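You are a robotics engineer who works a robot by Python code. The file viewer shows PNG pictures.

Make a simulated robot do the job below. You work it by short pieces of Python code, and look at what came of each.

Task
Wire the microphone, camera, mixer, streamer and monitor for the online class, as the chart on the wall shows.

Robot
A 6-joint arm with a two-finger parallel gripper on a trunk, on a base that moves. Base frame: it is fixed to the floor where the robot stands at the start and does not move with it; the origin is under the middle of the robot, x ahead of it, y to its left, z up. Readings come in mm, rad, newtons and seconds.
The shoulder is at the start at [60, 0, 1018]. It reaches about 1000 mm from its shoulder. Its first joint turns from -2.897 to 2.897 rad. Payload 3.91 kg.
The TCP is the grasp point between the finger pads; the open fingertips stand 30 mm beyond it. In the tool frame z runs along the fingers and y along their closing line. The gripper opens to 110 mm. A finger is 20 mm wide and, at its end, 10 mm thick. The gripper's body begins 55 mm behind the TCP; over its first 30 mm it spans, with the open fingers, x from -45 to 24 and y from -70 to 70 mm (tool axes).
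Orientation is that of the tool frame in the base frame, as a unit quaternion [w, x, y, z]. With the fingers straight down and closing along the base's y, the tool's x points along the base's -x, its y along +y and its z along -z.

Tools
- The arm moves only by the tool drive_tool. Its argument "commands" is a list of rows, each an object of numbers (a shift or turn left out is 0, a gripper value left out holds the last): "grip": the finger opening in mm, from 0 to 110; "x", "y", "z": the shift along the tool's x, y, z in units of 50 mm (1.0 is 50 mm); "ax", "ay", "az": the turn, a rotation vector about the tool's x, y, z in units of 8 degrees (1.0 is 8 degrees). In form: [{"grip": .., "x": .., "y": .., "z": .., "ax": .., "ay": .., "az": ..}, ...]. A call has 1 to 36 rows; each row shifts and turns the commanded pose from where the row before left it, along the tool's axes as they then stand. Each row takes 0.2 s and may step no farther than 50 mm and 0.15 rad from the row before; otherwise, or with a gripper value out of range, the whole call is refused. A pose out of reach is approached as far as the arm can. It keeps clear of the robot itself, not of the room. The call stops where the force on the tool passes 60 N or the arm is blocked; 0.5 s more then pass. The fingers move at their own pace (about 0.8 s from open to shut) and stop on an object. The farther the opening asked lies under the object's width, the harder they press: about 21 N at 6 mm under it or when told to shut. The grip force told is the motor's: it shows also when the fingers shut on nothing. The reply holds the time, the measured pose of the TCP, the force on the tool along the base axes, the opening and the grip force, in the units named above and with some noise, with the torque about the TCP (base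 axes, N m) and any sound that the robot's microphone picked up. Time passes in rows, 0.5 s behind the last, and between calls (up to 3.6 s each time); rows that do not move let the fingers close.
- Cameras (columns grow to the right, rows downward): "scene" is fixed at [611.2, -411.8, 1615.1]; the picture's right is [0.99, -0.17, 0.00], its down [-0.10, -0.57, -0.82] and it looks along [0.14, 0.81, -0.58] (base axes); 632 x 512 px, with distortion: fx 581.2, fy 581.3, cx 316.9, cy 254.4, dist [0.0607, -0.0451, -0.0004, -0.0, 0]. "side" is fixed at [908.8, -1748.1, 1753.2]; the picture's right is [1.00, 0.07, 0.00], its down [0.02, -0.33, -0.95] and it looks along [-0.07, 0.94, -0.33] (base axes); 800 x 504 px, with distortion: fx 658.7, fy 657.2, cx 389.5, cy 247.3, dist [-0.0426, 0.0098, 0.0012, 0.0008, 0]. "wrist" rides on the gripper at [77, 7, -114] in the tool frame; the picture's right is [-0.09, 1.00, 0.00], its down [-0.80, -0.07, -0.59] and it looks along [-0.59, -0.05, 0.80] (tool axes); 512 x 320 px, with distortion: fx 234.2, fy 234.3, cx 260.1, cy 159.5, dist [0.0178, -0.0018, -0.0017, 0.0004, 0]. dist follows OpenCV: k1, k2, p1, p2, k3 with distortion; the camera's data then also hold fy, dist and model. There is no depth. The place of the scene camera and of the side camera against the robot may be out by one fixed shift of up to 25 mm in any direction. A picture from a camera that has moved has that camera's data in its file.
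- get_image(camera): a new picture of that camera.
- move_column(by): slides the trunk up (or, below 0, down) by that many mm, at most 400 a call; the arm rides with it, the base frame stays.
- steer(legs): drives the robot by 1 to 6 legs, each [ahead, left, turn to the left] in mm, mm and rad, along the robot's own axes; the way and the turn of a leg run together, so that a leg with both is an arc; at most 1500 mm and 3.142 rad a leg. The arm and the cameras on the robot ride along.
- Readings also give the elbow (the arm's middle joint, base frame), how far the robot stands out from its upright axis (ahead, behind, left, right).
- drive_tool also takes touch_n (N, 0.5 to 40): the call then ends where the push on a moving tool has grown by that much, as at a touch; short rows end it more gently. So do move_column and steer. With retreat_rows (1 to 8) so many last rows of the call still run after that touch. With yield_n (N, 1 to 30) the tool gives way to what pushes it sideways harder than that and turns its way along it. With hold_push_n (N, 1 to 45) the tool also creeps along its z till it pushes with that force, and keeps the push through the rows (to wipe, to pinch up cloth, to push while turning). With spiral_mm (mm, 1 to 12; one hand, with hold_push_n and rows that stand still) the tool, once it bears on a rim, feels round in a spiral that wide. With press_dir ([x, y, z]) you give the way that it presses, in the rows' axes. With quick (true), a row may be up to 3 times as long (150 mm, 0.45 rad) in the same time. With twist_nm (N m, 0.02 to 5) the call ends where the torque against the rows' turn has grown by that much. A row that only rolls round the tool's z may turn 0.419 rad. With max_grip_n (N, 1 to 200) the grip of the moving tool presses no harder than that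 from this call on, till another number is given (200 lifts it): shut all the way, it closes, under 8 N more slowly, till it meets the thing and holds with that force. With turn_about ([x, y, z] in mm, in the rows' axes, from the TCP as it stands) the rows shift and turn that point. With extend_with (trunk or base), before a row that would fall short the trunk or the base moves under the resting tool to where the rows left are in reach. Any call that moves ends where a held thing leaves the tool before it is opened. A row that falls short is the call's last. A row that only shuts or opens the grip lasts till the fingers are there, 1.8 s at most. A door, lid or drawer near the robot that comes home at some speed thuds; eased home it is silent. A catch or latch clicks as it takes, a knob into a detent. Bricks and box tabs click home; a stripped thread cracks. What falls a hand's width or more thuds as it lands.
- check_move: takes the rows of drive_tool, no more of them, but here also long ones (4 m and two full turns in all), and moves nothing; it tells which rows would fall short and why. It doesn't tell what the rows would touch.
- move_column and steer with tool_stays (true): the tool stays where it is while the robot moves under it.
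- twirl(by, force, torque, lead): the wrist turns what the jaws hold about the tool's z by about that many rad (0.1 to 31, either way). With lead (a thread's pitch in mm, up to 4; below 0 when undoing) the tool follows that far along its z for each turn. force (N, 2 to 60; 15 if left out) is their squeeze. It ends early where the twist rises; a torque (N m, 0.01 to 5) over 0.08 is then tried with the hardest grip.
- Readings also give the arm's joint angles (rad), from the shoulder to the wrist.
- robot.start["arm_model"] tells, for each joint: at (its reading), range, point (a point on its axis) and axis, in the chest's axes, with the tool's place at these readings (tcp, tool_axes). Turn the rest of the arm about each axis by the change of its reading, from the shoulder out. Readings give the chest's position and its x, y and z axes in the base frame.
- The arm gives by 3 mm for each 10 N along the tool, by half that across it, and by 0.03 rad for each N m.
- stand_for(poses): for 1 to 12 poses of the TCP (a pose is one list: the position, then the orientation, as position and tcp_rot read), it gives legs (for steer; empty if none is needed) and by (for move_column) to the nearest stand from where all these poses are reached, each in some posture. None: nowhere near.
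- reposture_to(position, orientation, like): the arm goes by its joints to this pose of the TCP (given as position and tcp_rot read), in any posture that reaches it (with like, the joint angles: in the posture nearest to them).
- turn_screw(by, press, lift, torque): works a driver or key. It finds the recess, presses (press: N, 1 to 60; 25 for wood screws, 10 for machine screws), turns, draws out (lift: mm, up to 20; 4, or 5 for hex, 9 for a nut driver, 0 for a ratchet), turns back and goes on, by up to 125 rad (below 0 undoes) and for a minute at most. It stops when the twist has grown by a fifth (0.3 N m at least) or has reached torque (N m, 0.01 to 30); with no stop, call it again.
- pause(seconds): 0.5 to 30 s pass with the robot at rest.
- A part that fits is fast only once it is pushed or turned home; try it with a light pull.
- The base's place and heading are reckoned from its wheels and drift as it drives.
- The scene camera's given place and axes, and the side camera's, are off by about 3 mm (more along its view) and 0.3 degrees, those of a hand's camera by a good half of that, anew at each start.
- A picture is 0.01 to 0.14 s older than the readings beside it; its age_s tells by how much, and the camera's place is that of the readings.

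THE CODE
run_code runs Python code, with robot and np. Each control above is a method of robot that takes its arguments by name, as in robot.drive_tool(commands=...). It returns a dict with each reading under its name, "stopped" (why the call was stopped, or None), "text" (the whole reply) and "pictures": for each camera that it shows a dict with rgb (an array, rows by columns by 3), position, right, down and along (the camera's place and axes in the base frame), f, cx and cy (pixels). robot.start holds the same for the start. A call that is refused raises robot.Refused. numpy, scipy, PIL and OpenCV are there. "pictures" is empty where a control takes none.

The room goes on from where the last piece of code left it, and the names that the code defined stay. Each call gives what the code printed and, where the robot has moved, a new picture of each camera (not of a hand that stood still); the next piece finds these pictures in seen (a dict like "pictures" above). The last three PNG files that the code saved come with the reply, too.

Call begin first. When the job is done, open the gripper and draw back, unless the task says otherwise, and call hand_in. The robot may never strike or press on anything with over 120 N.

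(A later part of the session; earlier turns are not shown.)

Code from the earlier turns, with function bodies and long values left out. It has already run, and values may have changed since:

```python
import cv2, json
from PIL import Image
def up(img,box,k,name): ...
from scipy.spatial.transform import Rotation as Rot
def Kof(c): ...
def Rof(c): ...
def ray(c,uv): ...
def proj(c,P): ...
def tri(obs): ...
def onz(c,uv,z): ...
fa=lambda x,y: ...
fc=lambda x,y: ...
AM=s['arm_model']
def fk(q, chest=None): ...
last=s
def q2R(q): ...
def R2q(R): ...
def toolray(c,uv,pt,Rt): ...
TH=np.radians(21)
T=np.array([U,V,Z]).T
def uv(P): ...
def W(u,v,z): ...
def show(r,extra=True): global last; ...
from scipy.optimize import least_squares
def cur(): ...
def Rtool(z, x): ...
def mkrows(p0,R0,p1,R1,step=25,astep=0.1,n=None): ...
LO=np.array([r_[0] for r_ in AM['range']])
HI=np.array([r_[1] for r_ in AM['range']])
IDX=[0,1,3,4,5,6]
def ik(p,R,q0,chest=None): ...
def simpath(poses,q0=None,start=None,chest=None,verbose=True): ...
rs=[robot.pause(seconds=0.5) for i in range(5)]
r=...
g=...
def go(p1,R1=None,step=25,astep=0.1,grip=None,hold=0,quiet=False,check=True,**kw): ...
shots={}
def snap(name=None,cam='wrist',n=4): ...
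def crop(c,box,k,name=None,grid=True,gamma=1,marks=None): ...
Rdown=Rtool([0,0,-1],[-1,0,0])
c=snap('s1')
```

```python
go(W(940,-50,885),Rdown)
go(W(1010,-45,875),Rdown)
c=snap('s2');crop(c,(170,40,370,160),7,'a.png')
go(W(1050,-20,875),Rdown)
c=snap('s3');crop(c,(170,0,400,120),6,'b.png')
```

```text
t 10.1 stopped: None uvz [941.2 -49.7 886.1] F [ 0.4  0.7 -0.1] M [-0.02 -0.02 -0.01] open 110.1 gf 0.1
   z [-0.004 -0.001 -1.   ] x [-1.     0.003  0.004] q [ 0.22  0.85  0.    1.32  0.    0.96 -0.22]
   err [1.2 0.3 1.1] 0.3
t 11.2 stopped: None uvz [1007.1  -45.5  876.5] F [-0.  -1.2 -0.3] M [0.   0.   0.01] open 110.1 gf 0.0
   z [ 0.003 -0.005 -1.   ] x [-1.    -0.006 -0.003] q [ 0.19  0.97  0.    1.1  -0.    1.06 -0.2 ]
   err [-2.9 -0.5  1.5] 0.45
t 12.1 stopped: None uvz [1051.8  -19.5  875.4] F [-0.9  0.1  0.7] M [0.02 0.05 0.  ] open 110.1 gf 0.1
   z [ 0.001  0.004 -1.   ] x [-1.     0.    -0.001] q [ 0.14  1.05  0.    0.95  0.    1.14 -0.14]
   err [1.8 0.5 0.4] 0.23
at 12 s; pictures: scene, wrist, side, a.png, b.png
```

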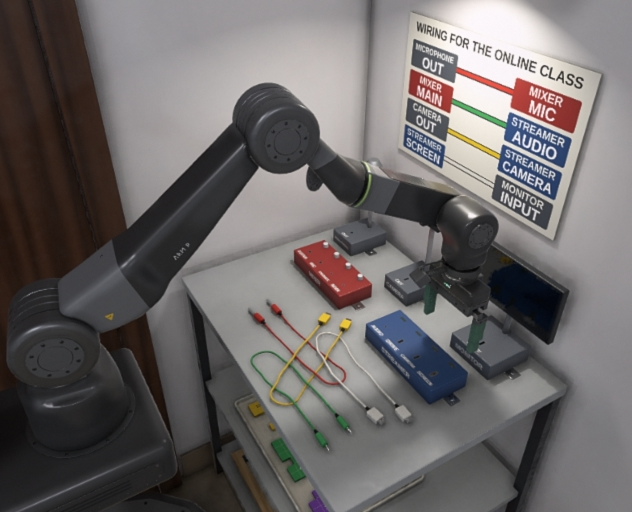

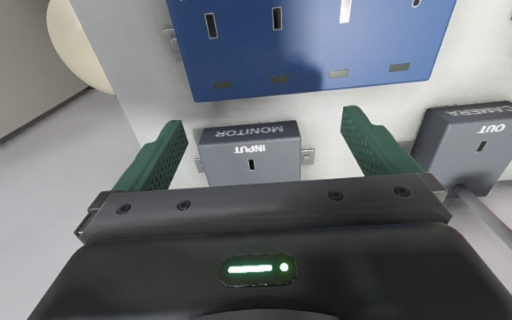

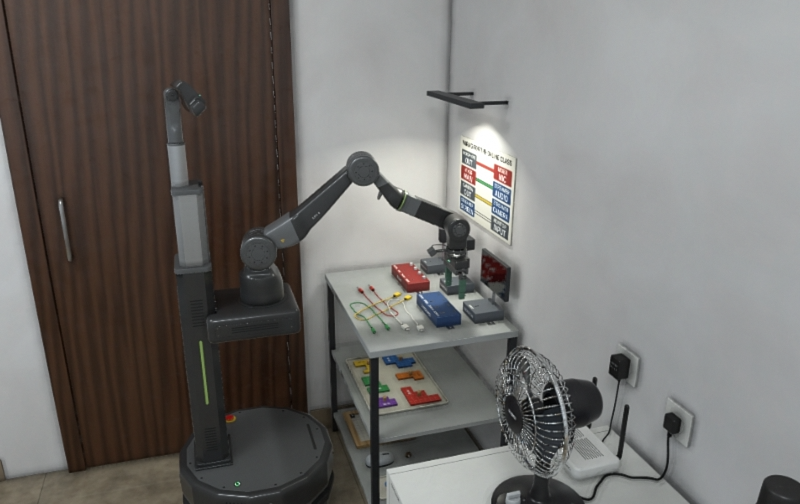

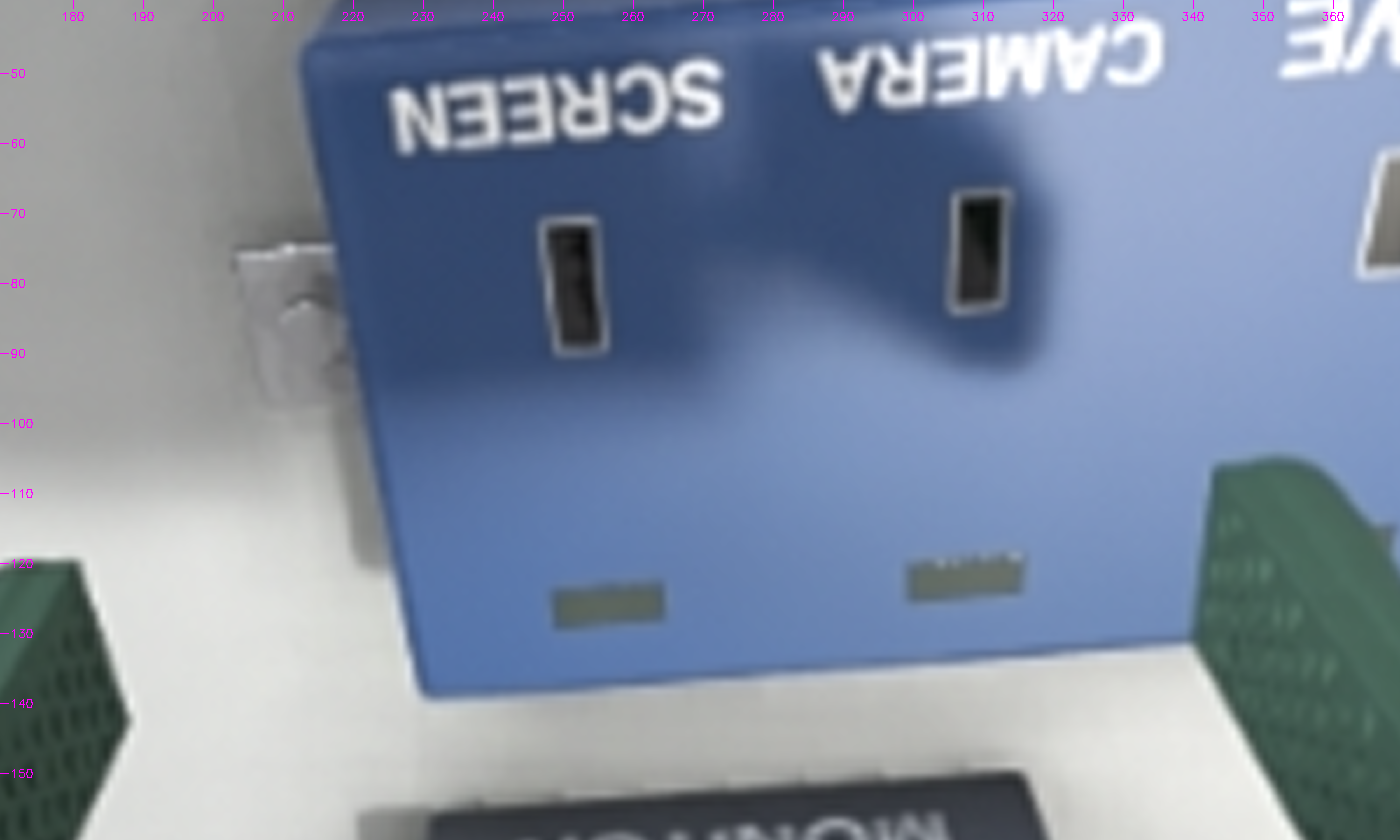

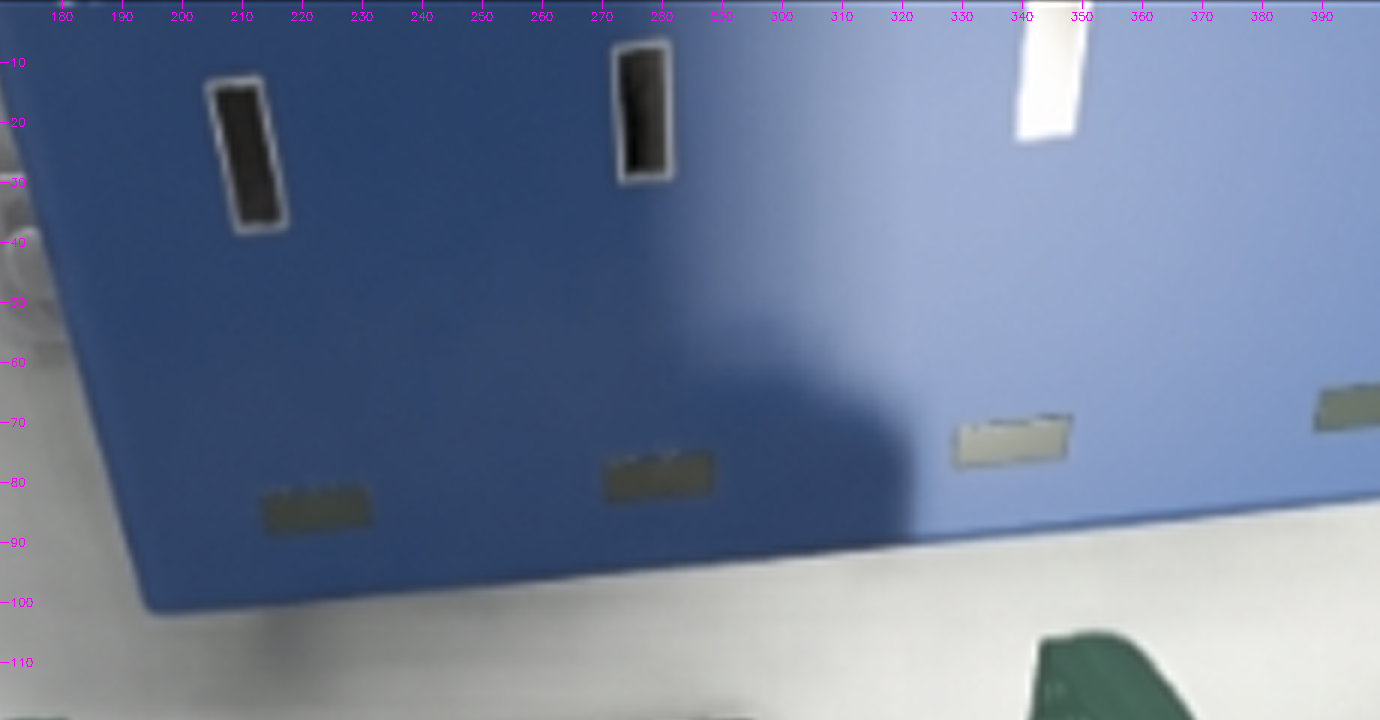

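```python
p0,_=cur()
for i in range(3):
    r=robot.drive_tool(commands=[dict(x=0.)]);last=r;print(uv(cur()[0]-p0).round(2))
for d in [1,1,1,-1,-1,-1,-1,0.3,0.3,0.3,0.3]:
    r=robot.drive_tool(commands=[dict(x=d/50)]);last=r;print('x',d,uv(cur()[0]-p0).round(2),r['trunk travel left (down, up)'])
for d in [1,1,-1,-1,-1,0.3,0.3,0.3]:
    r=robot.drive_tool(commands=[dict(y=d/50)]);last=r;print('y',d,uv(cur()[0]-p0).round(2))
go(W(1020,60,880),Rdown)
c=snap('s4');crop(c,(100,20,380,160),5,'a.png')
go(W(1020,170,885),Rdown)
c=snap('s5');crop(c,(60,20,460,200),3.5,'b.png')
```

```text
[-0.84  1.72  0.3 ]
[-0.88  1.62  0.3 ]
[-0.97  1.66  0.3 ]
x 1 [-0.86  0.55 -1.1 ] [-433.0, 107.0]
x 1 [-2.33 -1.04 -0.6 ] [-433.0, 107.0]
x 1 [-3.11  0.55 -0.6 ] [-433.0, 107.0]
x -1 [-1.59  1.15 -2.2 ] [-433.0, 107.0]
x -1 [-1.72  1.09 -2.2 ] [-433.0, 107.0]
x -1 [-1.03  1.79 -1.8 ] [-433.0, 107.0]
x -1 [ 0.75 -0.29 -0.4 ] [-433.0, 107.0]
x 0.3 [-0.12  1.65 -1.8 ] [-433.0, 107.0]
x 0.3 [-0.21  1.69 -1.9 ] [-433.0, 107.0]
x 0.3 [-0.62  0.34 -2.  ] [-433.0, 107.0]
x 0.3 [-1.53  0.48 -2.5 ] [-433.0, 107.0]
y 1 [-1.64  1.59 -2.  ]
y 1 [-0.09  3.68 -1.8 ]
y -1 [-0.81  2.35 -2.5 ]
y -1 [-1.23  0.15 -1.6 ]
y -1 [-0.46 -0.36 -2.9 ]
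y 0.3 [-0.39 -0.17 -0.8 ]
y 0.3 [-0.39 -0.17 -0.9 ]
y 0.3 [-0.39 -0.17 -0.9 ]
t 23.4 stopped: None uvz [1021.    61.7  880.1] F [-0.2  0.1 -0.3] M [ 0.01 -0.    0.02] open 110.1 gf 0.1
   z [ 0.003  0.004 -1.   ] x [-1.     0.    -0.003] q [ 0.02  0.95  0.    1.14  0.    1.04 -0.02]
   err [1.  1.7 0.1] 0.26
t 25.3 stopped: None uvz [1018.   167.7  885.3] F [ 0.   0.3 -0.9] M [ 0.03 -0.02  0.01] open 110.1 gf 0.0
   z [-0.003 -0.004 -1.   ] x [-1.     0.     0.003] q [-0.16  0.94  0.    1.16 -0.    1.05  0.16]
   err [-2.  -2.3  0.3] 0.26
at 25 s; pictures: scene, wrist, side, a.png, b.png
```

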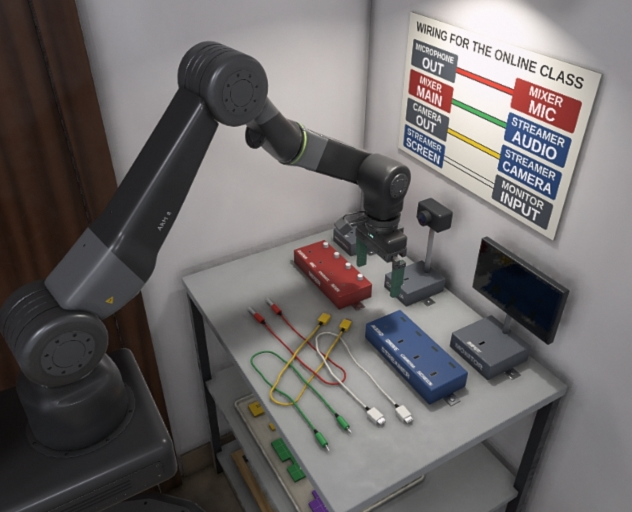

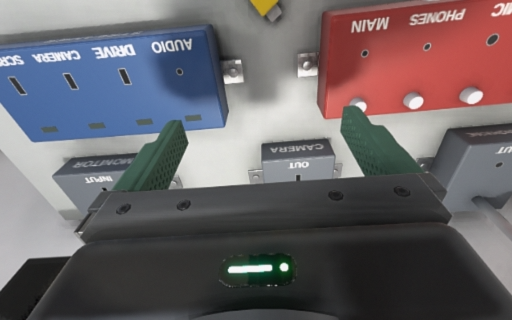

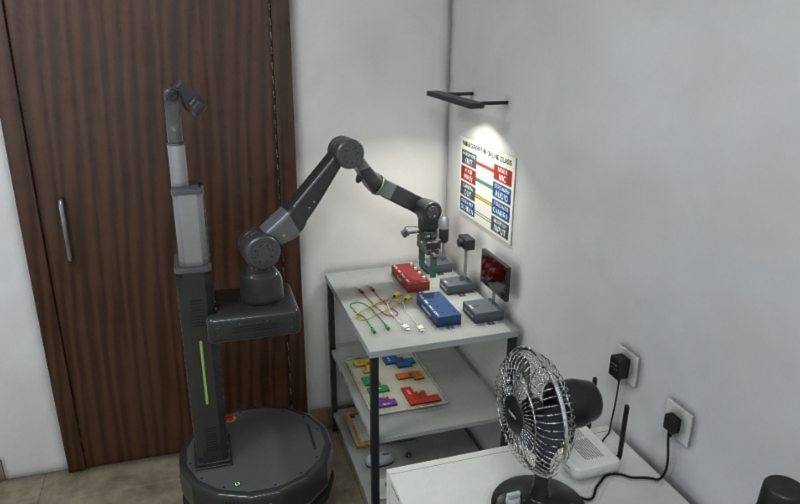

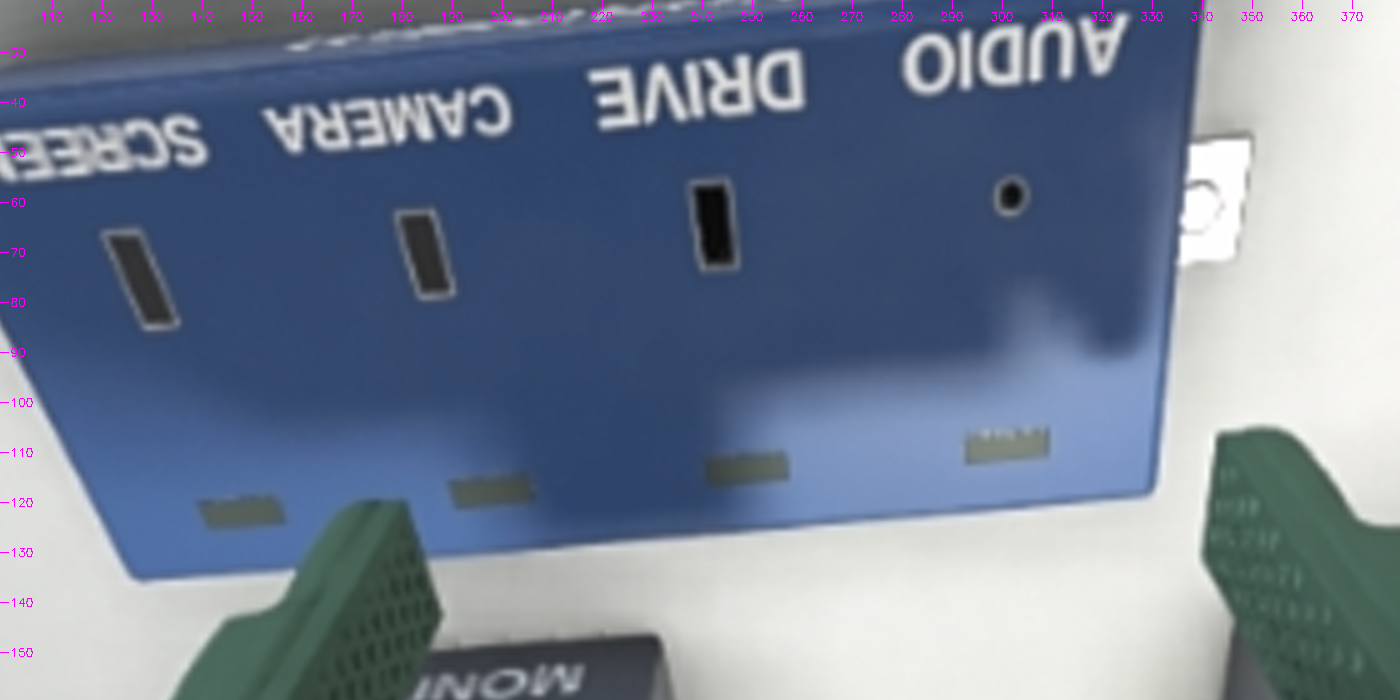

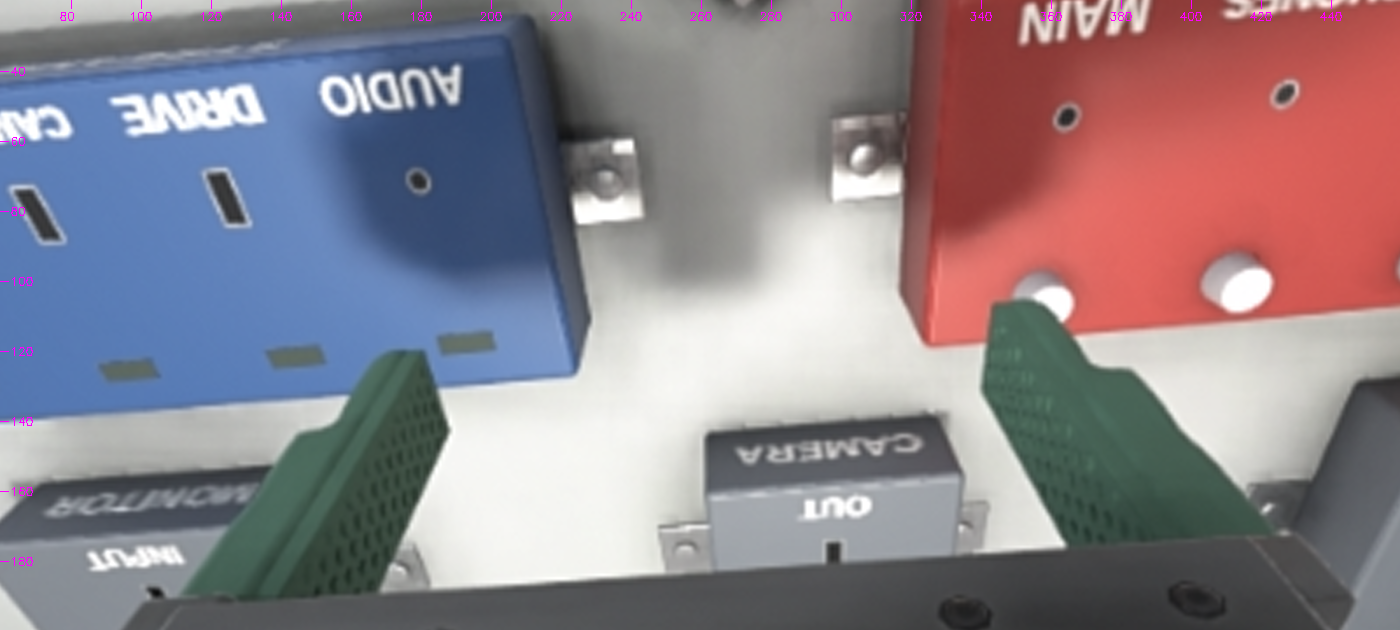

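```python
go(W(1050,170,885),Rdown,quiet=True);snap('s6')
go(W(1015,290,885),Rdown)
c=snap('s7');crop(c,(130,20,430,190),4.5,'a.png')
go(W(1050,350,885),Rdown,quiet=True);snap('s8')
go(W(930,220,885),Rdown)
c=snap('s9');crop(c,(100,0,400,170),4.5,'b.png')
go(W(840,230,870),Rdown)
c=snap('s10');crop(c,(100,0,400,190),4.5,'c.png')
```

```text
t 27.6 stopped: None uvz [1013.   289.2  882.9] F [0.4 0.6 0.7] M [-0.04 -0.    0.02] open 110.1 gf 0.1
   z [ 0.004  0.001 -1.   ] x [-1.    -0.002 -0.004] q [-0.35  0.96  0.    1.11  0.    1.07  0.35]
   err [-2.  -0.8 -2.1] 0.27
t 30.8 stopped: None uvz [930.4 218.9 884.5] F [-0.2  0.2  0.3] M [-0.01  0.04 -0.02] open 110.1 gf 0.1
   z [ 0.005  0.003 -1.   ] x [-1.    -0.002 -0.005] q [-0.28  0.79  0.    1.46  0.    0.89  0.28]
   err [ 0.4 -1.1 -0.5] 0.34
t 32.2 stopped: None uvz [838.8 229.8 872.4] F [0.4 0.5 1.3] M [-0.03  0.    0.01] open 110.1 gf 0.1
   z [-0.009 -0.002 -1.   ] x [-1.     0.     0.009] q [-0.36  0.69  0.    1.74  0.    0.72  0.36]
   err [-1.2 -0.2  2.4] 0.51
at 32 s; pictures: scene, wrist, side, a.png, b.png, c.png
```

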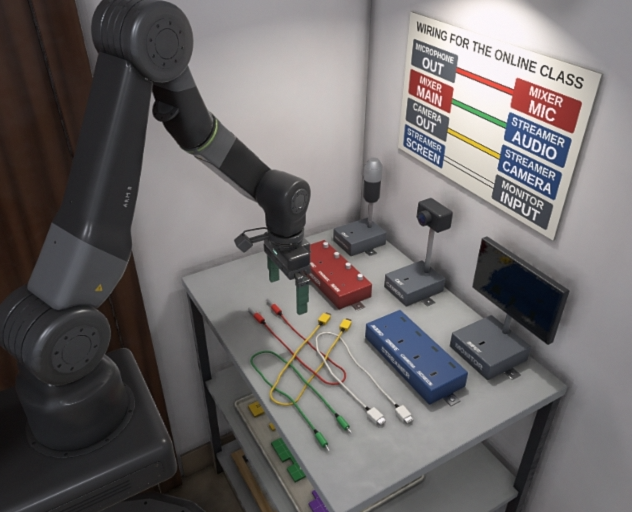

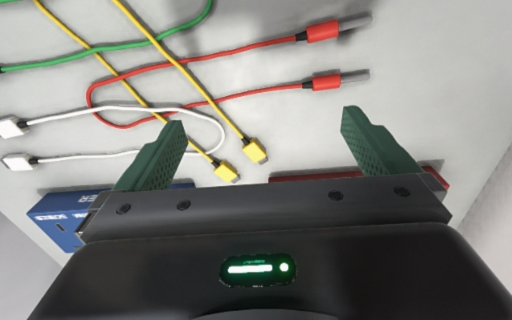

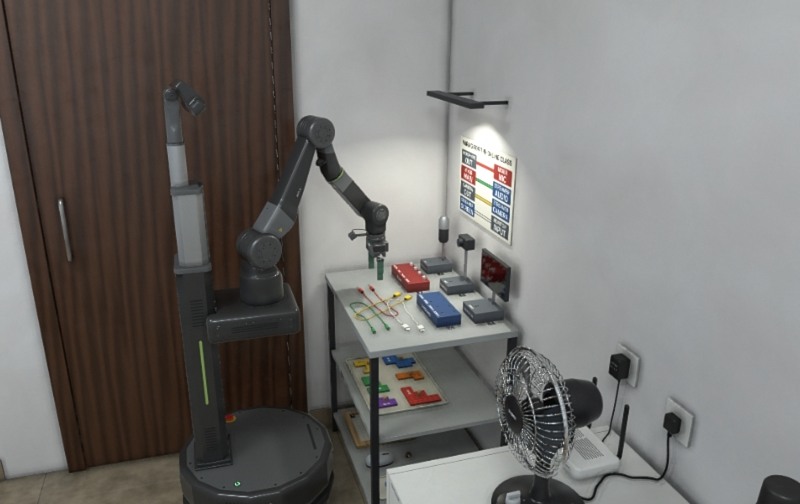

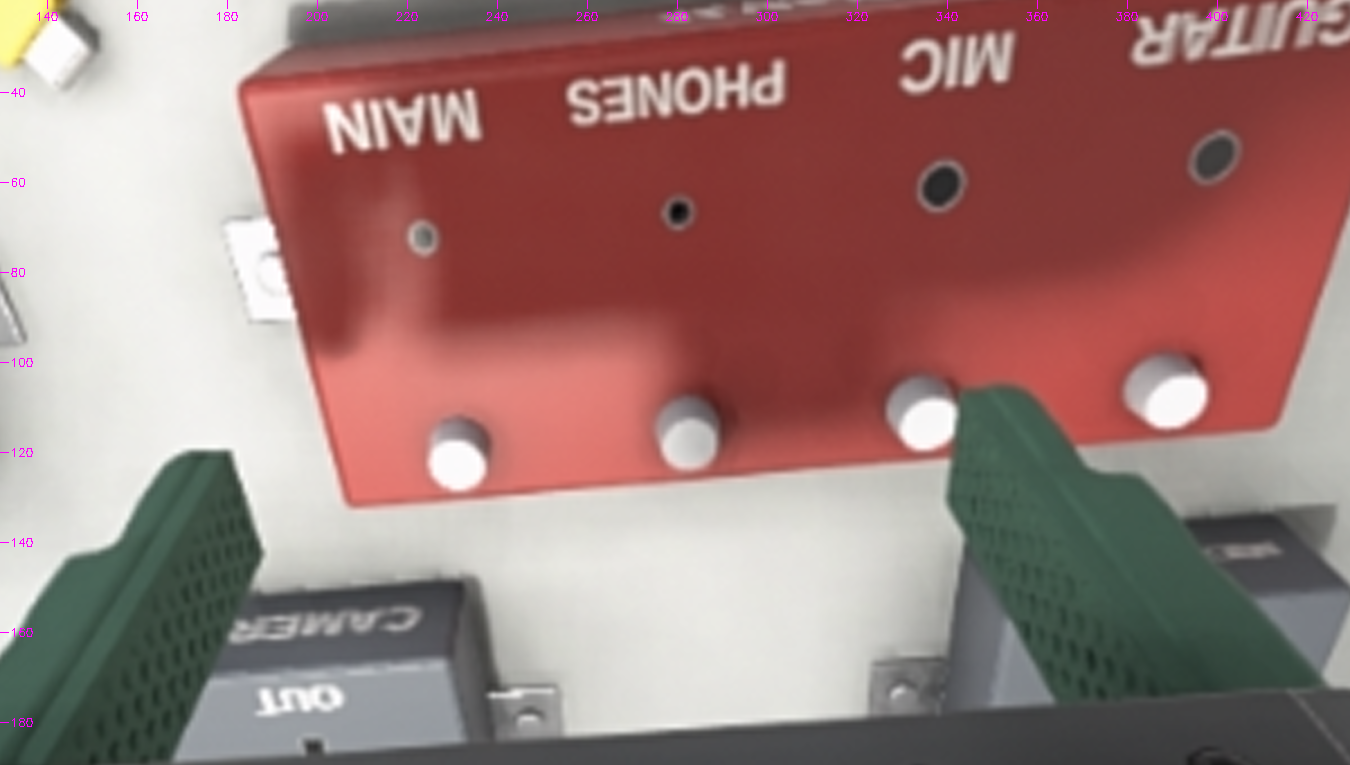

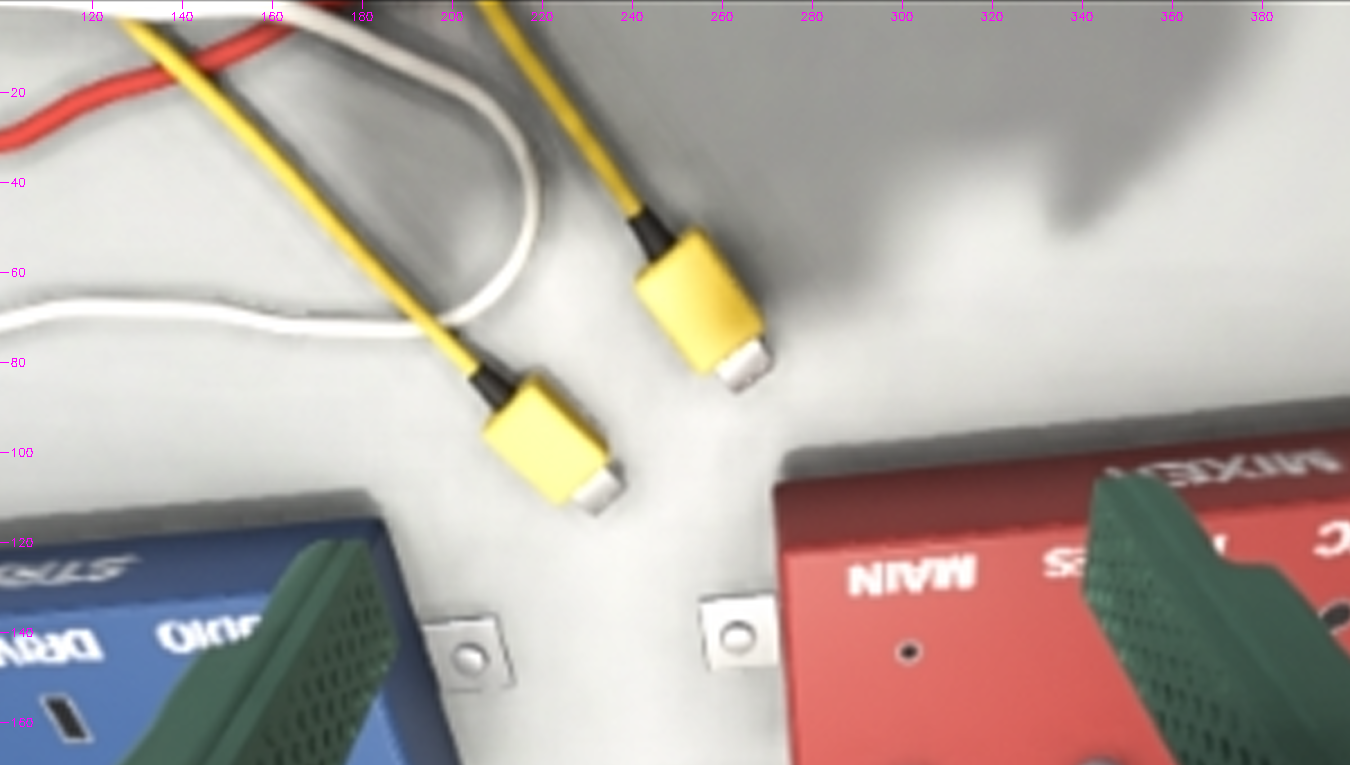

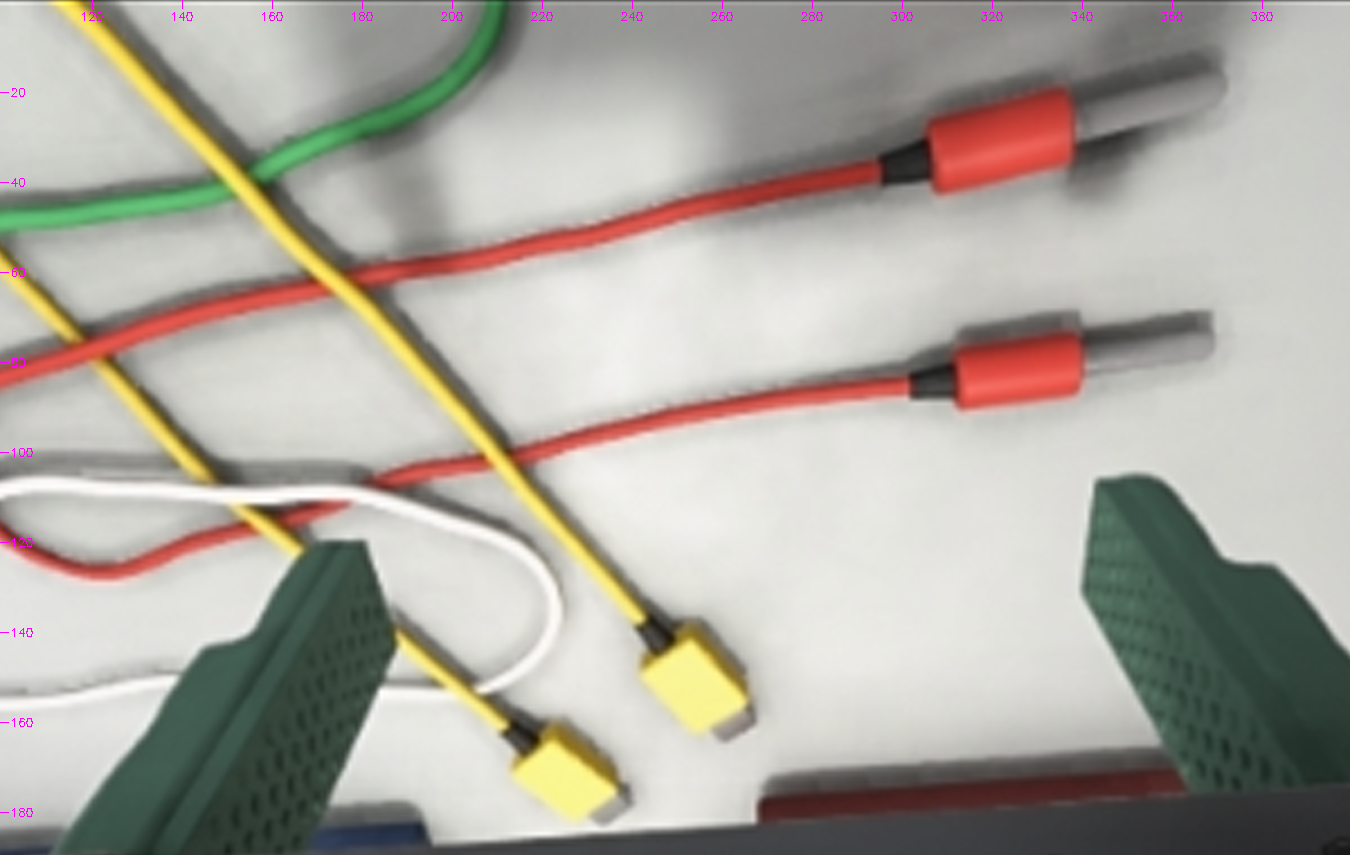

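```python
go(W(810,90,900),Rdown,quiet=True);snap('s11')
go(W(800,-50,870),Rdown,quiet=True);snap('s12')
go(W(860,80,1000),Rdown,quiet=True);snap('s13')
def ortho(c,u0,u1,v0,v1,z,k,name=None,st=None,marks=None):
    # picture: up = +u, left = +v
    us=u1-(np.arange(int((u1-u0)*k))+.5)/k;vs=v1-(np.arange(int((v1-v0)*k))+.5)/k
    VV,UU=np.meshgrid(vs,us);P=np.stack([UU,VV,np.full_like(UU,z)],-1).reshape(-1,3)@T.T
    Q=(P-np.array(c['position']))@Rof(c).T
    x=Q[:,0]/Q[:,2];y=Q[:,1]/Q[:,2];r2=x*x+y*y;k1,k2,p1,p2,k3=c['dist']
    xd=x*(1+k1*r2+k2*r2*r2)+2*p1*x*y+p2*(r2+2*x*x);yd=y*(1+k1*r2+k2*r2*r2)+p1*(r2+2*y*y)+2*p2*x*y
    mx=(xd*c['f']+c['cx']);my=(yd*c['fy']+c['cy']);bad=(Q[:,2]<1)|(r2>3);mx[bad]=-9
    im=cv2.remap(c['rgb'],mx.reshape(UU.shape).astype(np.float32),my.reshape(UU.shape).astype(np.float32),cv2.INTER_CUBIC)
    if st is None: st=50 if k<4 else (10 if k<14 else 5)
    if st:
        for v in range(int(np.ceil(v0/st))*st,int(v1),st):
            X=int((v1-v)*k);cv2.line(im,(X,0),(X,8),(255,0,255),1);cv2.putText(im,str(v),(X-12,20),0,.38,(255,0,255),1)
        for u in range(int(np.ceil(u0/st))*st,int(u1),st):
            Y=int((u1-u)*k);cv2.line(im,(0,Y),(8,Y),(255,0,255),1);cv2.putText(im,str(u),(10,Y+4),0,.38,(255,0,255),1)
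    if marks is not None:
        for m in marks: cv2.drawMarker(im,(int((v1-m[1])*k),int((u1-m[0])*k)),(0,255,255),cv2.MARKER_CROSS,11,1)
    if name: Image.fromarray(im).save(name)
    return im
ortho(shots['s13'],680,1000,-160,330,785,2.8,'a.png')
ortho(shots['s11'],680,900,-120,280,785,3.4,'b.png')
ortho(shots['s12'],720,930,-140,0,789,6,'c.png')
```

```text
at 38 s; pictures: scene, wrist, side, a.png, b.png, c.png
```

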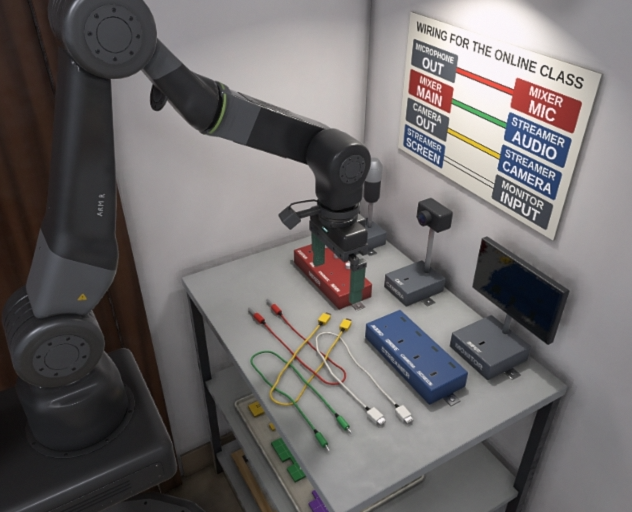

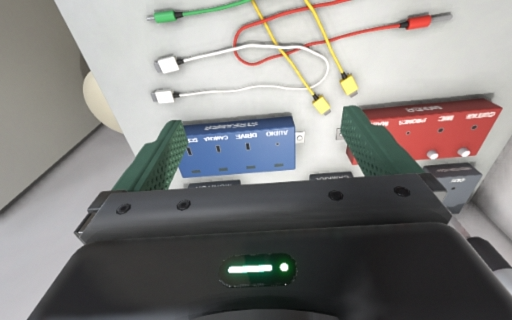

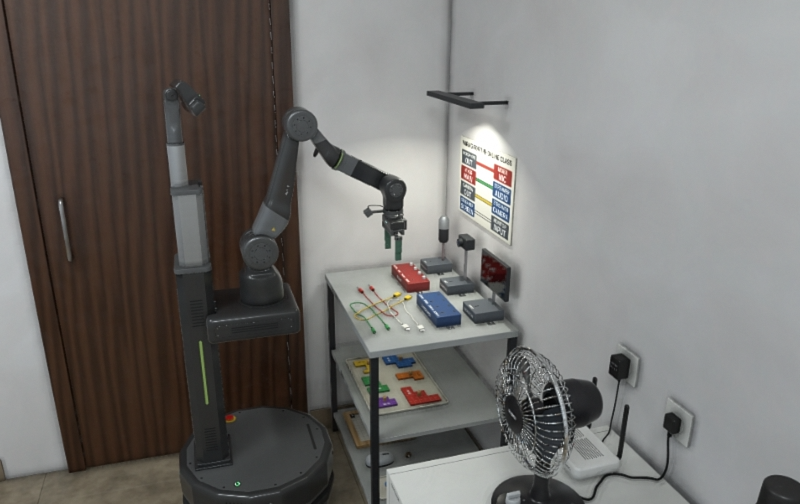

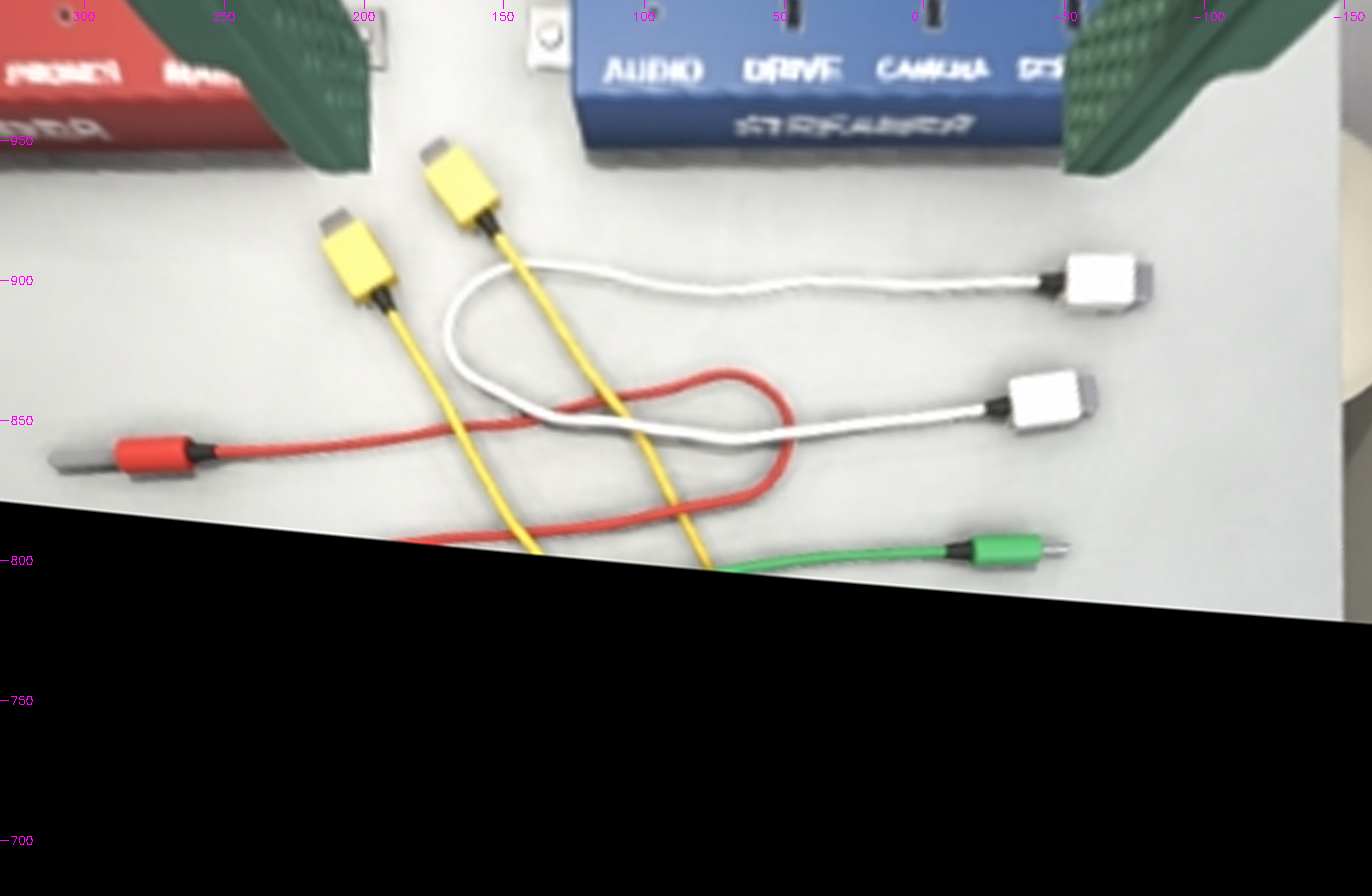

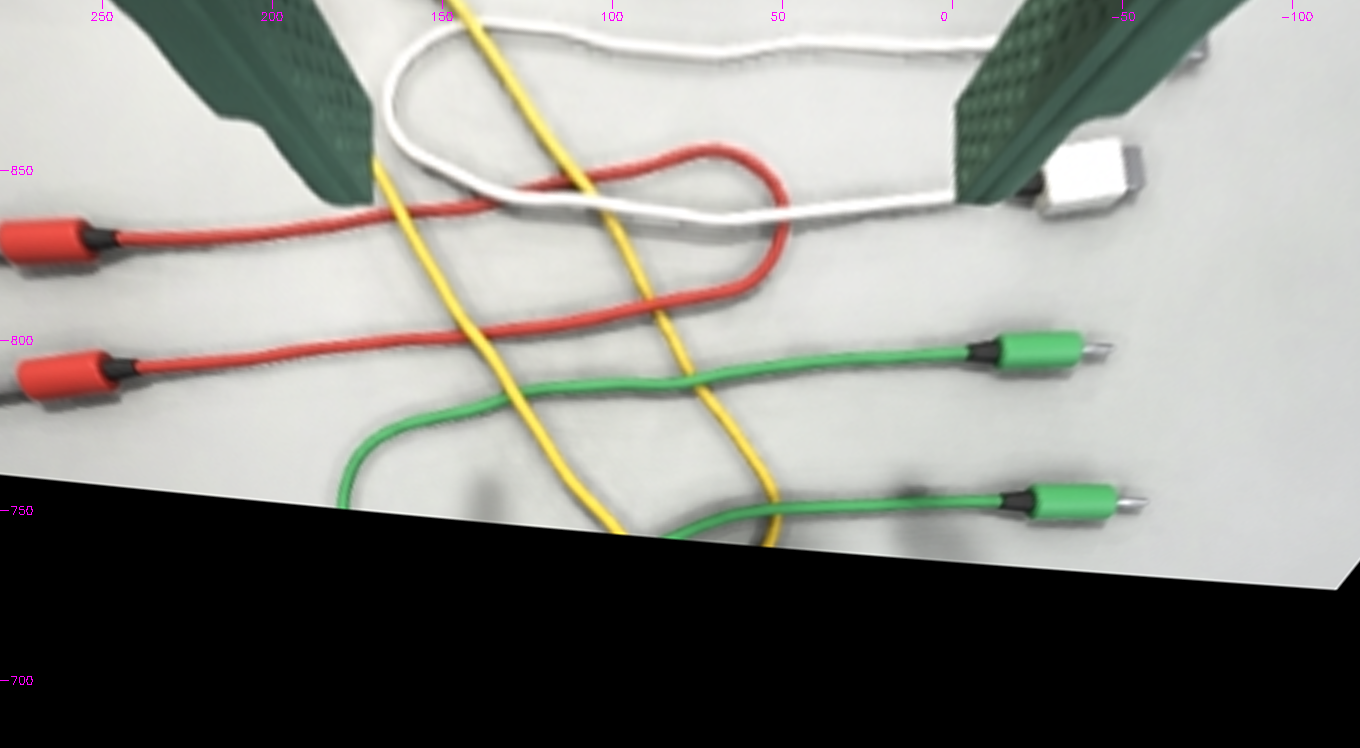

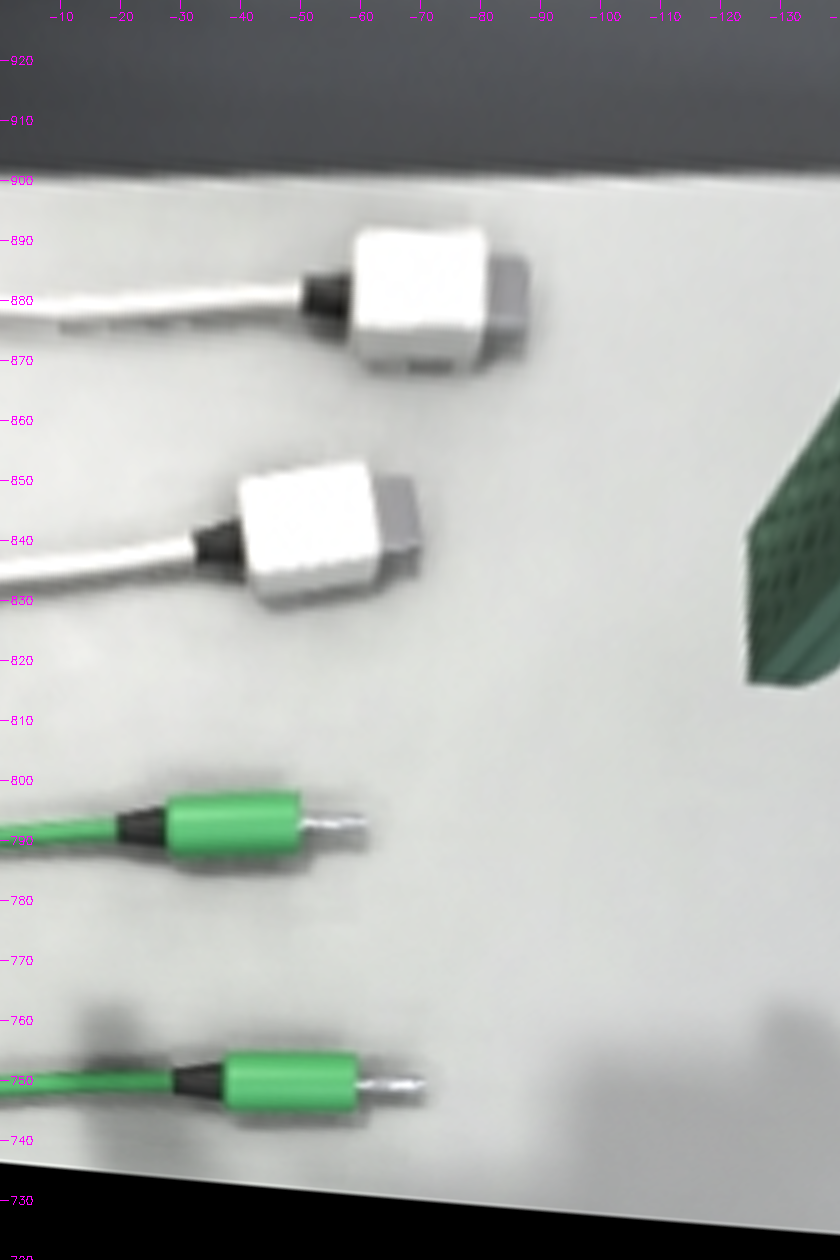

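```python
man={'SCREEN':[('s2',(251.6,80.3)),('s3',(210.9,25.3)),('s4',(127.5,75.3))],
'CAMERA':[('s2',(309.5,75.4)),('s3',(276.7,18.2)),('s4',(184.5,70.3)),('s5',(70.5,80.8))],
'AUDIO':[('s4',(301.7,58.6)),('s5',(179.2,71.3))],
'MAIN':[('s5',(364.5,53)),('s7',(223.6,72.2)),('s9',(301.3,144.3))],
'PHONES':[('s5',(426.7,46.3)),('s7',(280.3,66.7))]}
for k,o in man.items():
    P,e=tri([(shots[a],b) for a,b in o]);print(k,uv(P),e)
for k in ['s2','s3','s4','s5','s7']: print(k,uv(shots[k]['position']),shots[k]['tcp'][1].T@(shots[k]['position']-shots[k]['tcp'][0]))
```

```text
SCREEN [996.565 -52.251 785.485] [0.48, 0.6, 0.3]
CAMERA [996.098  -2.358 786.255] [0.6, 0.36, 0.64, 0.53]
AUDIO [995.505  97.503 786.255] [0.19, 0.19]
MAIN [995.151 257.718 785.953] [0.52, 0.73, 0.35]
PHONES [994.649 307.034 787.441] [0.57, 0.57]
s2 [930.622 -39.316 990.4  ] [  76.053    6.101 -114.173]
s3 [974.271 -13.226 989.6  ] [  77.412    6.709 -114.231]
s4 [943.196  66.828 992.7  ] [  77.528    5.506 -112.79 ]
s5 [ 941.215  175.238 1000.1  ] [  77.117    7.086 -114.619]
s7 [937.281 294.467 996.4  ] [  75.237    5.553 -113.818]
at 38 s; pictures: none, as the robot has not moved
```

```python
go(W(1010,20,860),Rdown)
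logs=[]
p00=cur()[0];cum=np.zeros(3)
seq=[(0,0,0),(0,0,0),(1,0,0),(1,0,0),(1,0,0),(0,1,0),(0,1,0),(-3,0,0),(0,-3,0),(0,0.3,0),(0,0.3,0),(0,0.3,0),(5,0,0),(-5,0,0),(0,5,0),(0,-5,0)]
for d in seq:
    r=robot.drive_tool(commands=[dict(x=d[0]/50,y=d[1]/50,z=d[2]/50)]);last=r;cum+=Rdown@np.array(d,float)
    c=snap(n=2);logs.append((cum.copy(),r,c))
def patch(c,ctr,z,k=4,hw=(25,70)):
    return cv2.cvtColor(ortho(c,ctr[0]-hw[0],ctr[0]+hw[0],ctr[1]-hw[1],ctr[1]+hw[1],z,k,st=0),cv2.COLOR_RGB2GRAY).astype(np.float32)
def hp(a,s=8): return a-cv2.GaussianBlur(a,(0,0),s)
def shift(a,b,k):
    M=np.eye(2,3,dtype=np.float32)
    cc,M=cv2.findTransformECC(hp(a),hp(b),M,cv2.MOTION_TRANSLATION,(3,100,1e-6),None,5)
    return np.array([-M[1,2],-M[0,2]])/k,cc
c0=logs[0][2];ref=patch(c0,(987,22),786)
for cu,r,c in logs:
    cc=dict(c0);cc['rgb']=c['rgb']
    sh,q=shift(ref,patch(cc,(987,22),786),4)
    sh2,q=shift(ref,patch(c,(987,22),786),4)
    f=fk(r['joint angles'],(np.array(r['chest position']),np.array(r['chest axes']).T))[0]
    print('cmd',uv(cu)[:2].round(1),'img',-sh.round(2),'resid w/ cam pose',sh2.round(2),'tcp',uv(np.array(r['position'])-p00).round(1),'cam',uv(c['position']-c0['position']).round(1),'fk',uv(f-p00).round(1),'rot',np.degrees(Rot.from_matrix(Rof(c).T@Rof(c0)).as_rotvec()).round(2))
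```

```text
t 40.4 stopped: None uvz [1010.5   18.2  859.7] F [-0.6 -0.6  0.1] M [ 0.02 -0.02 -0.03] open 110.1 gf 0.0
   z [ 0.001 -0.004 -1.   ] x [-1.     0.002 -0.001] q [ 0.09  0.98  0.    1.16 -0.    1.   -0.09]
   err [ 0.5 -1.8 -0.3] 0.29
cmd [0. 0.] img [-0. -0.] resid w/ cam pose [0. 0.] tcp [-0.1  0.1  0.1] cam [0. 0. 0.] fk [-2.2  0.9  0.7] rot [0. 0. 0.]
cmd [0. 0.] img [-0.    0.04] resid w/ cam pose [-0.03 -0.04] tcp [-0.   0.2  0.2] cam [-0.1  0.   0. ] fk [-2.2  0.9  0.7] rot [-0.   -0.02 -0.  ]
cmd [-1. -0.] img [-0.02  0.06] resid w/ cam pose [ 0.   -0.03] tcp [-0.1  0.3  0.2] cam [-0.1  0.   0.1] fk [-2.2  0.9  0.7] rot [ 0.   -0.02  0.  ]
cmd [-2. -0.] img [-1.22 -0.02] resid w/ cam pose [ 0.39 -0.39] tcp [-0.5 -0.1  0.8] cam [-1.9 -0.1  0.4] fk [-3.4  0.9  1.8] rot [ 0.02 -0.29  0.02]
Traceback (most recent call last):
  File "code13", line 19, in <module>
    sh,q=shift(ref,patch(cc,(987,22),786),4)
         ~~~~~^^^^^^^^^^^^^^^^^^^^^^^^^^^^^^
  File "code13", line 14, in shift
    cc,M=cv2.findTransformECC(hp(a),hp(b),M,cv2.MOTION_TRANSLATION,(3,100,1e-6),None,5)
         ~~~~~~~~~~~~~~~~~~~~^^^^^^^^^^^^^^^^^^^^^^^^^^^^^^^^^^^^^^^^^^^^^^^^^^^^^^^^^^
cv2.error: OpenCV(4.12.0) /io/opencv/modules/video/src/ecc.cpp:589: error: (-7:Iterations do not converge) The algorithm stopped before its convergence. The correlation is going to be minimized. Images may be uncorrelated or non-overlapped in function 'findTransformECC'
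at 48 s; pictures: scene, wrist, side
```

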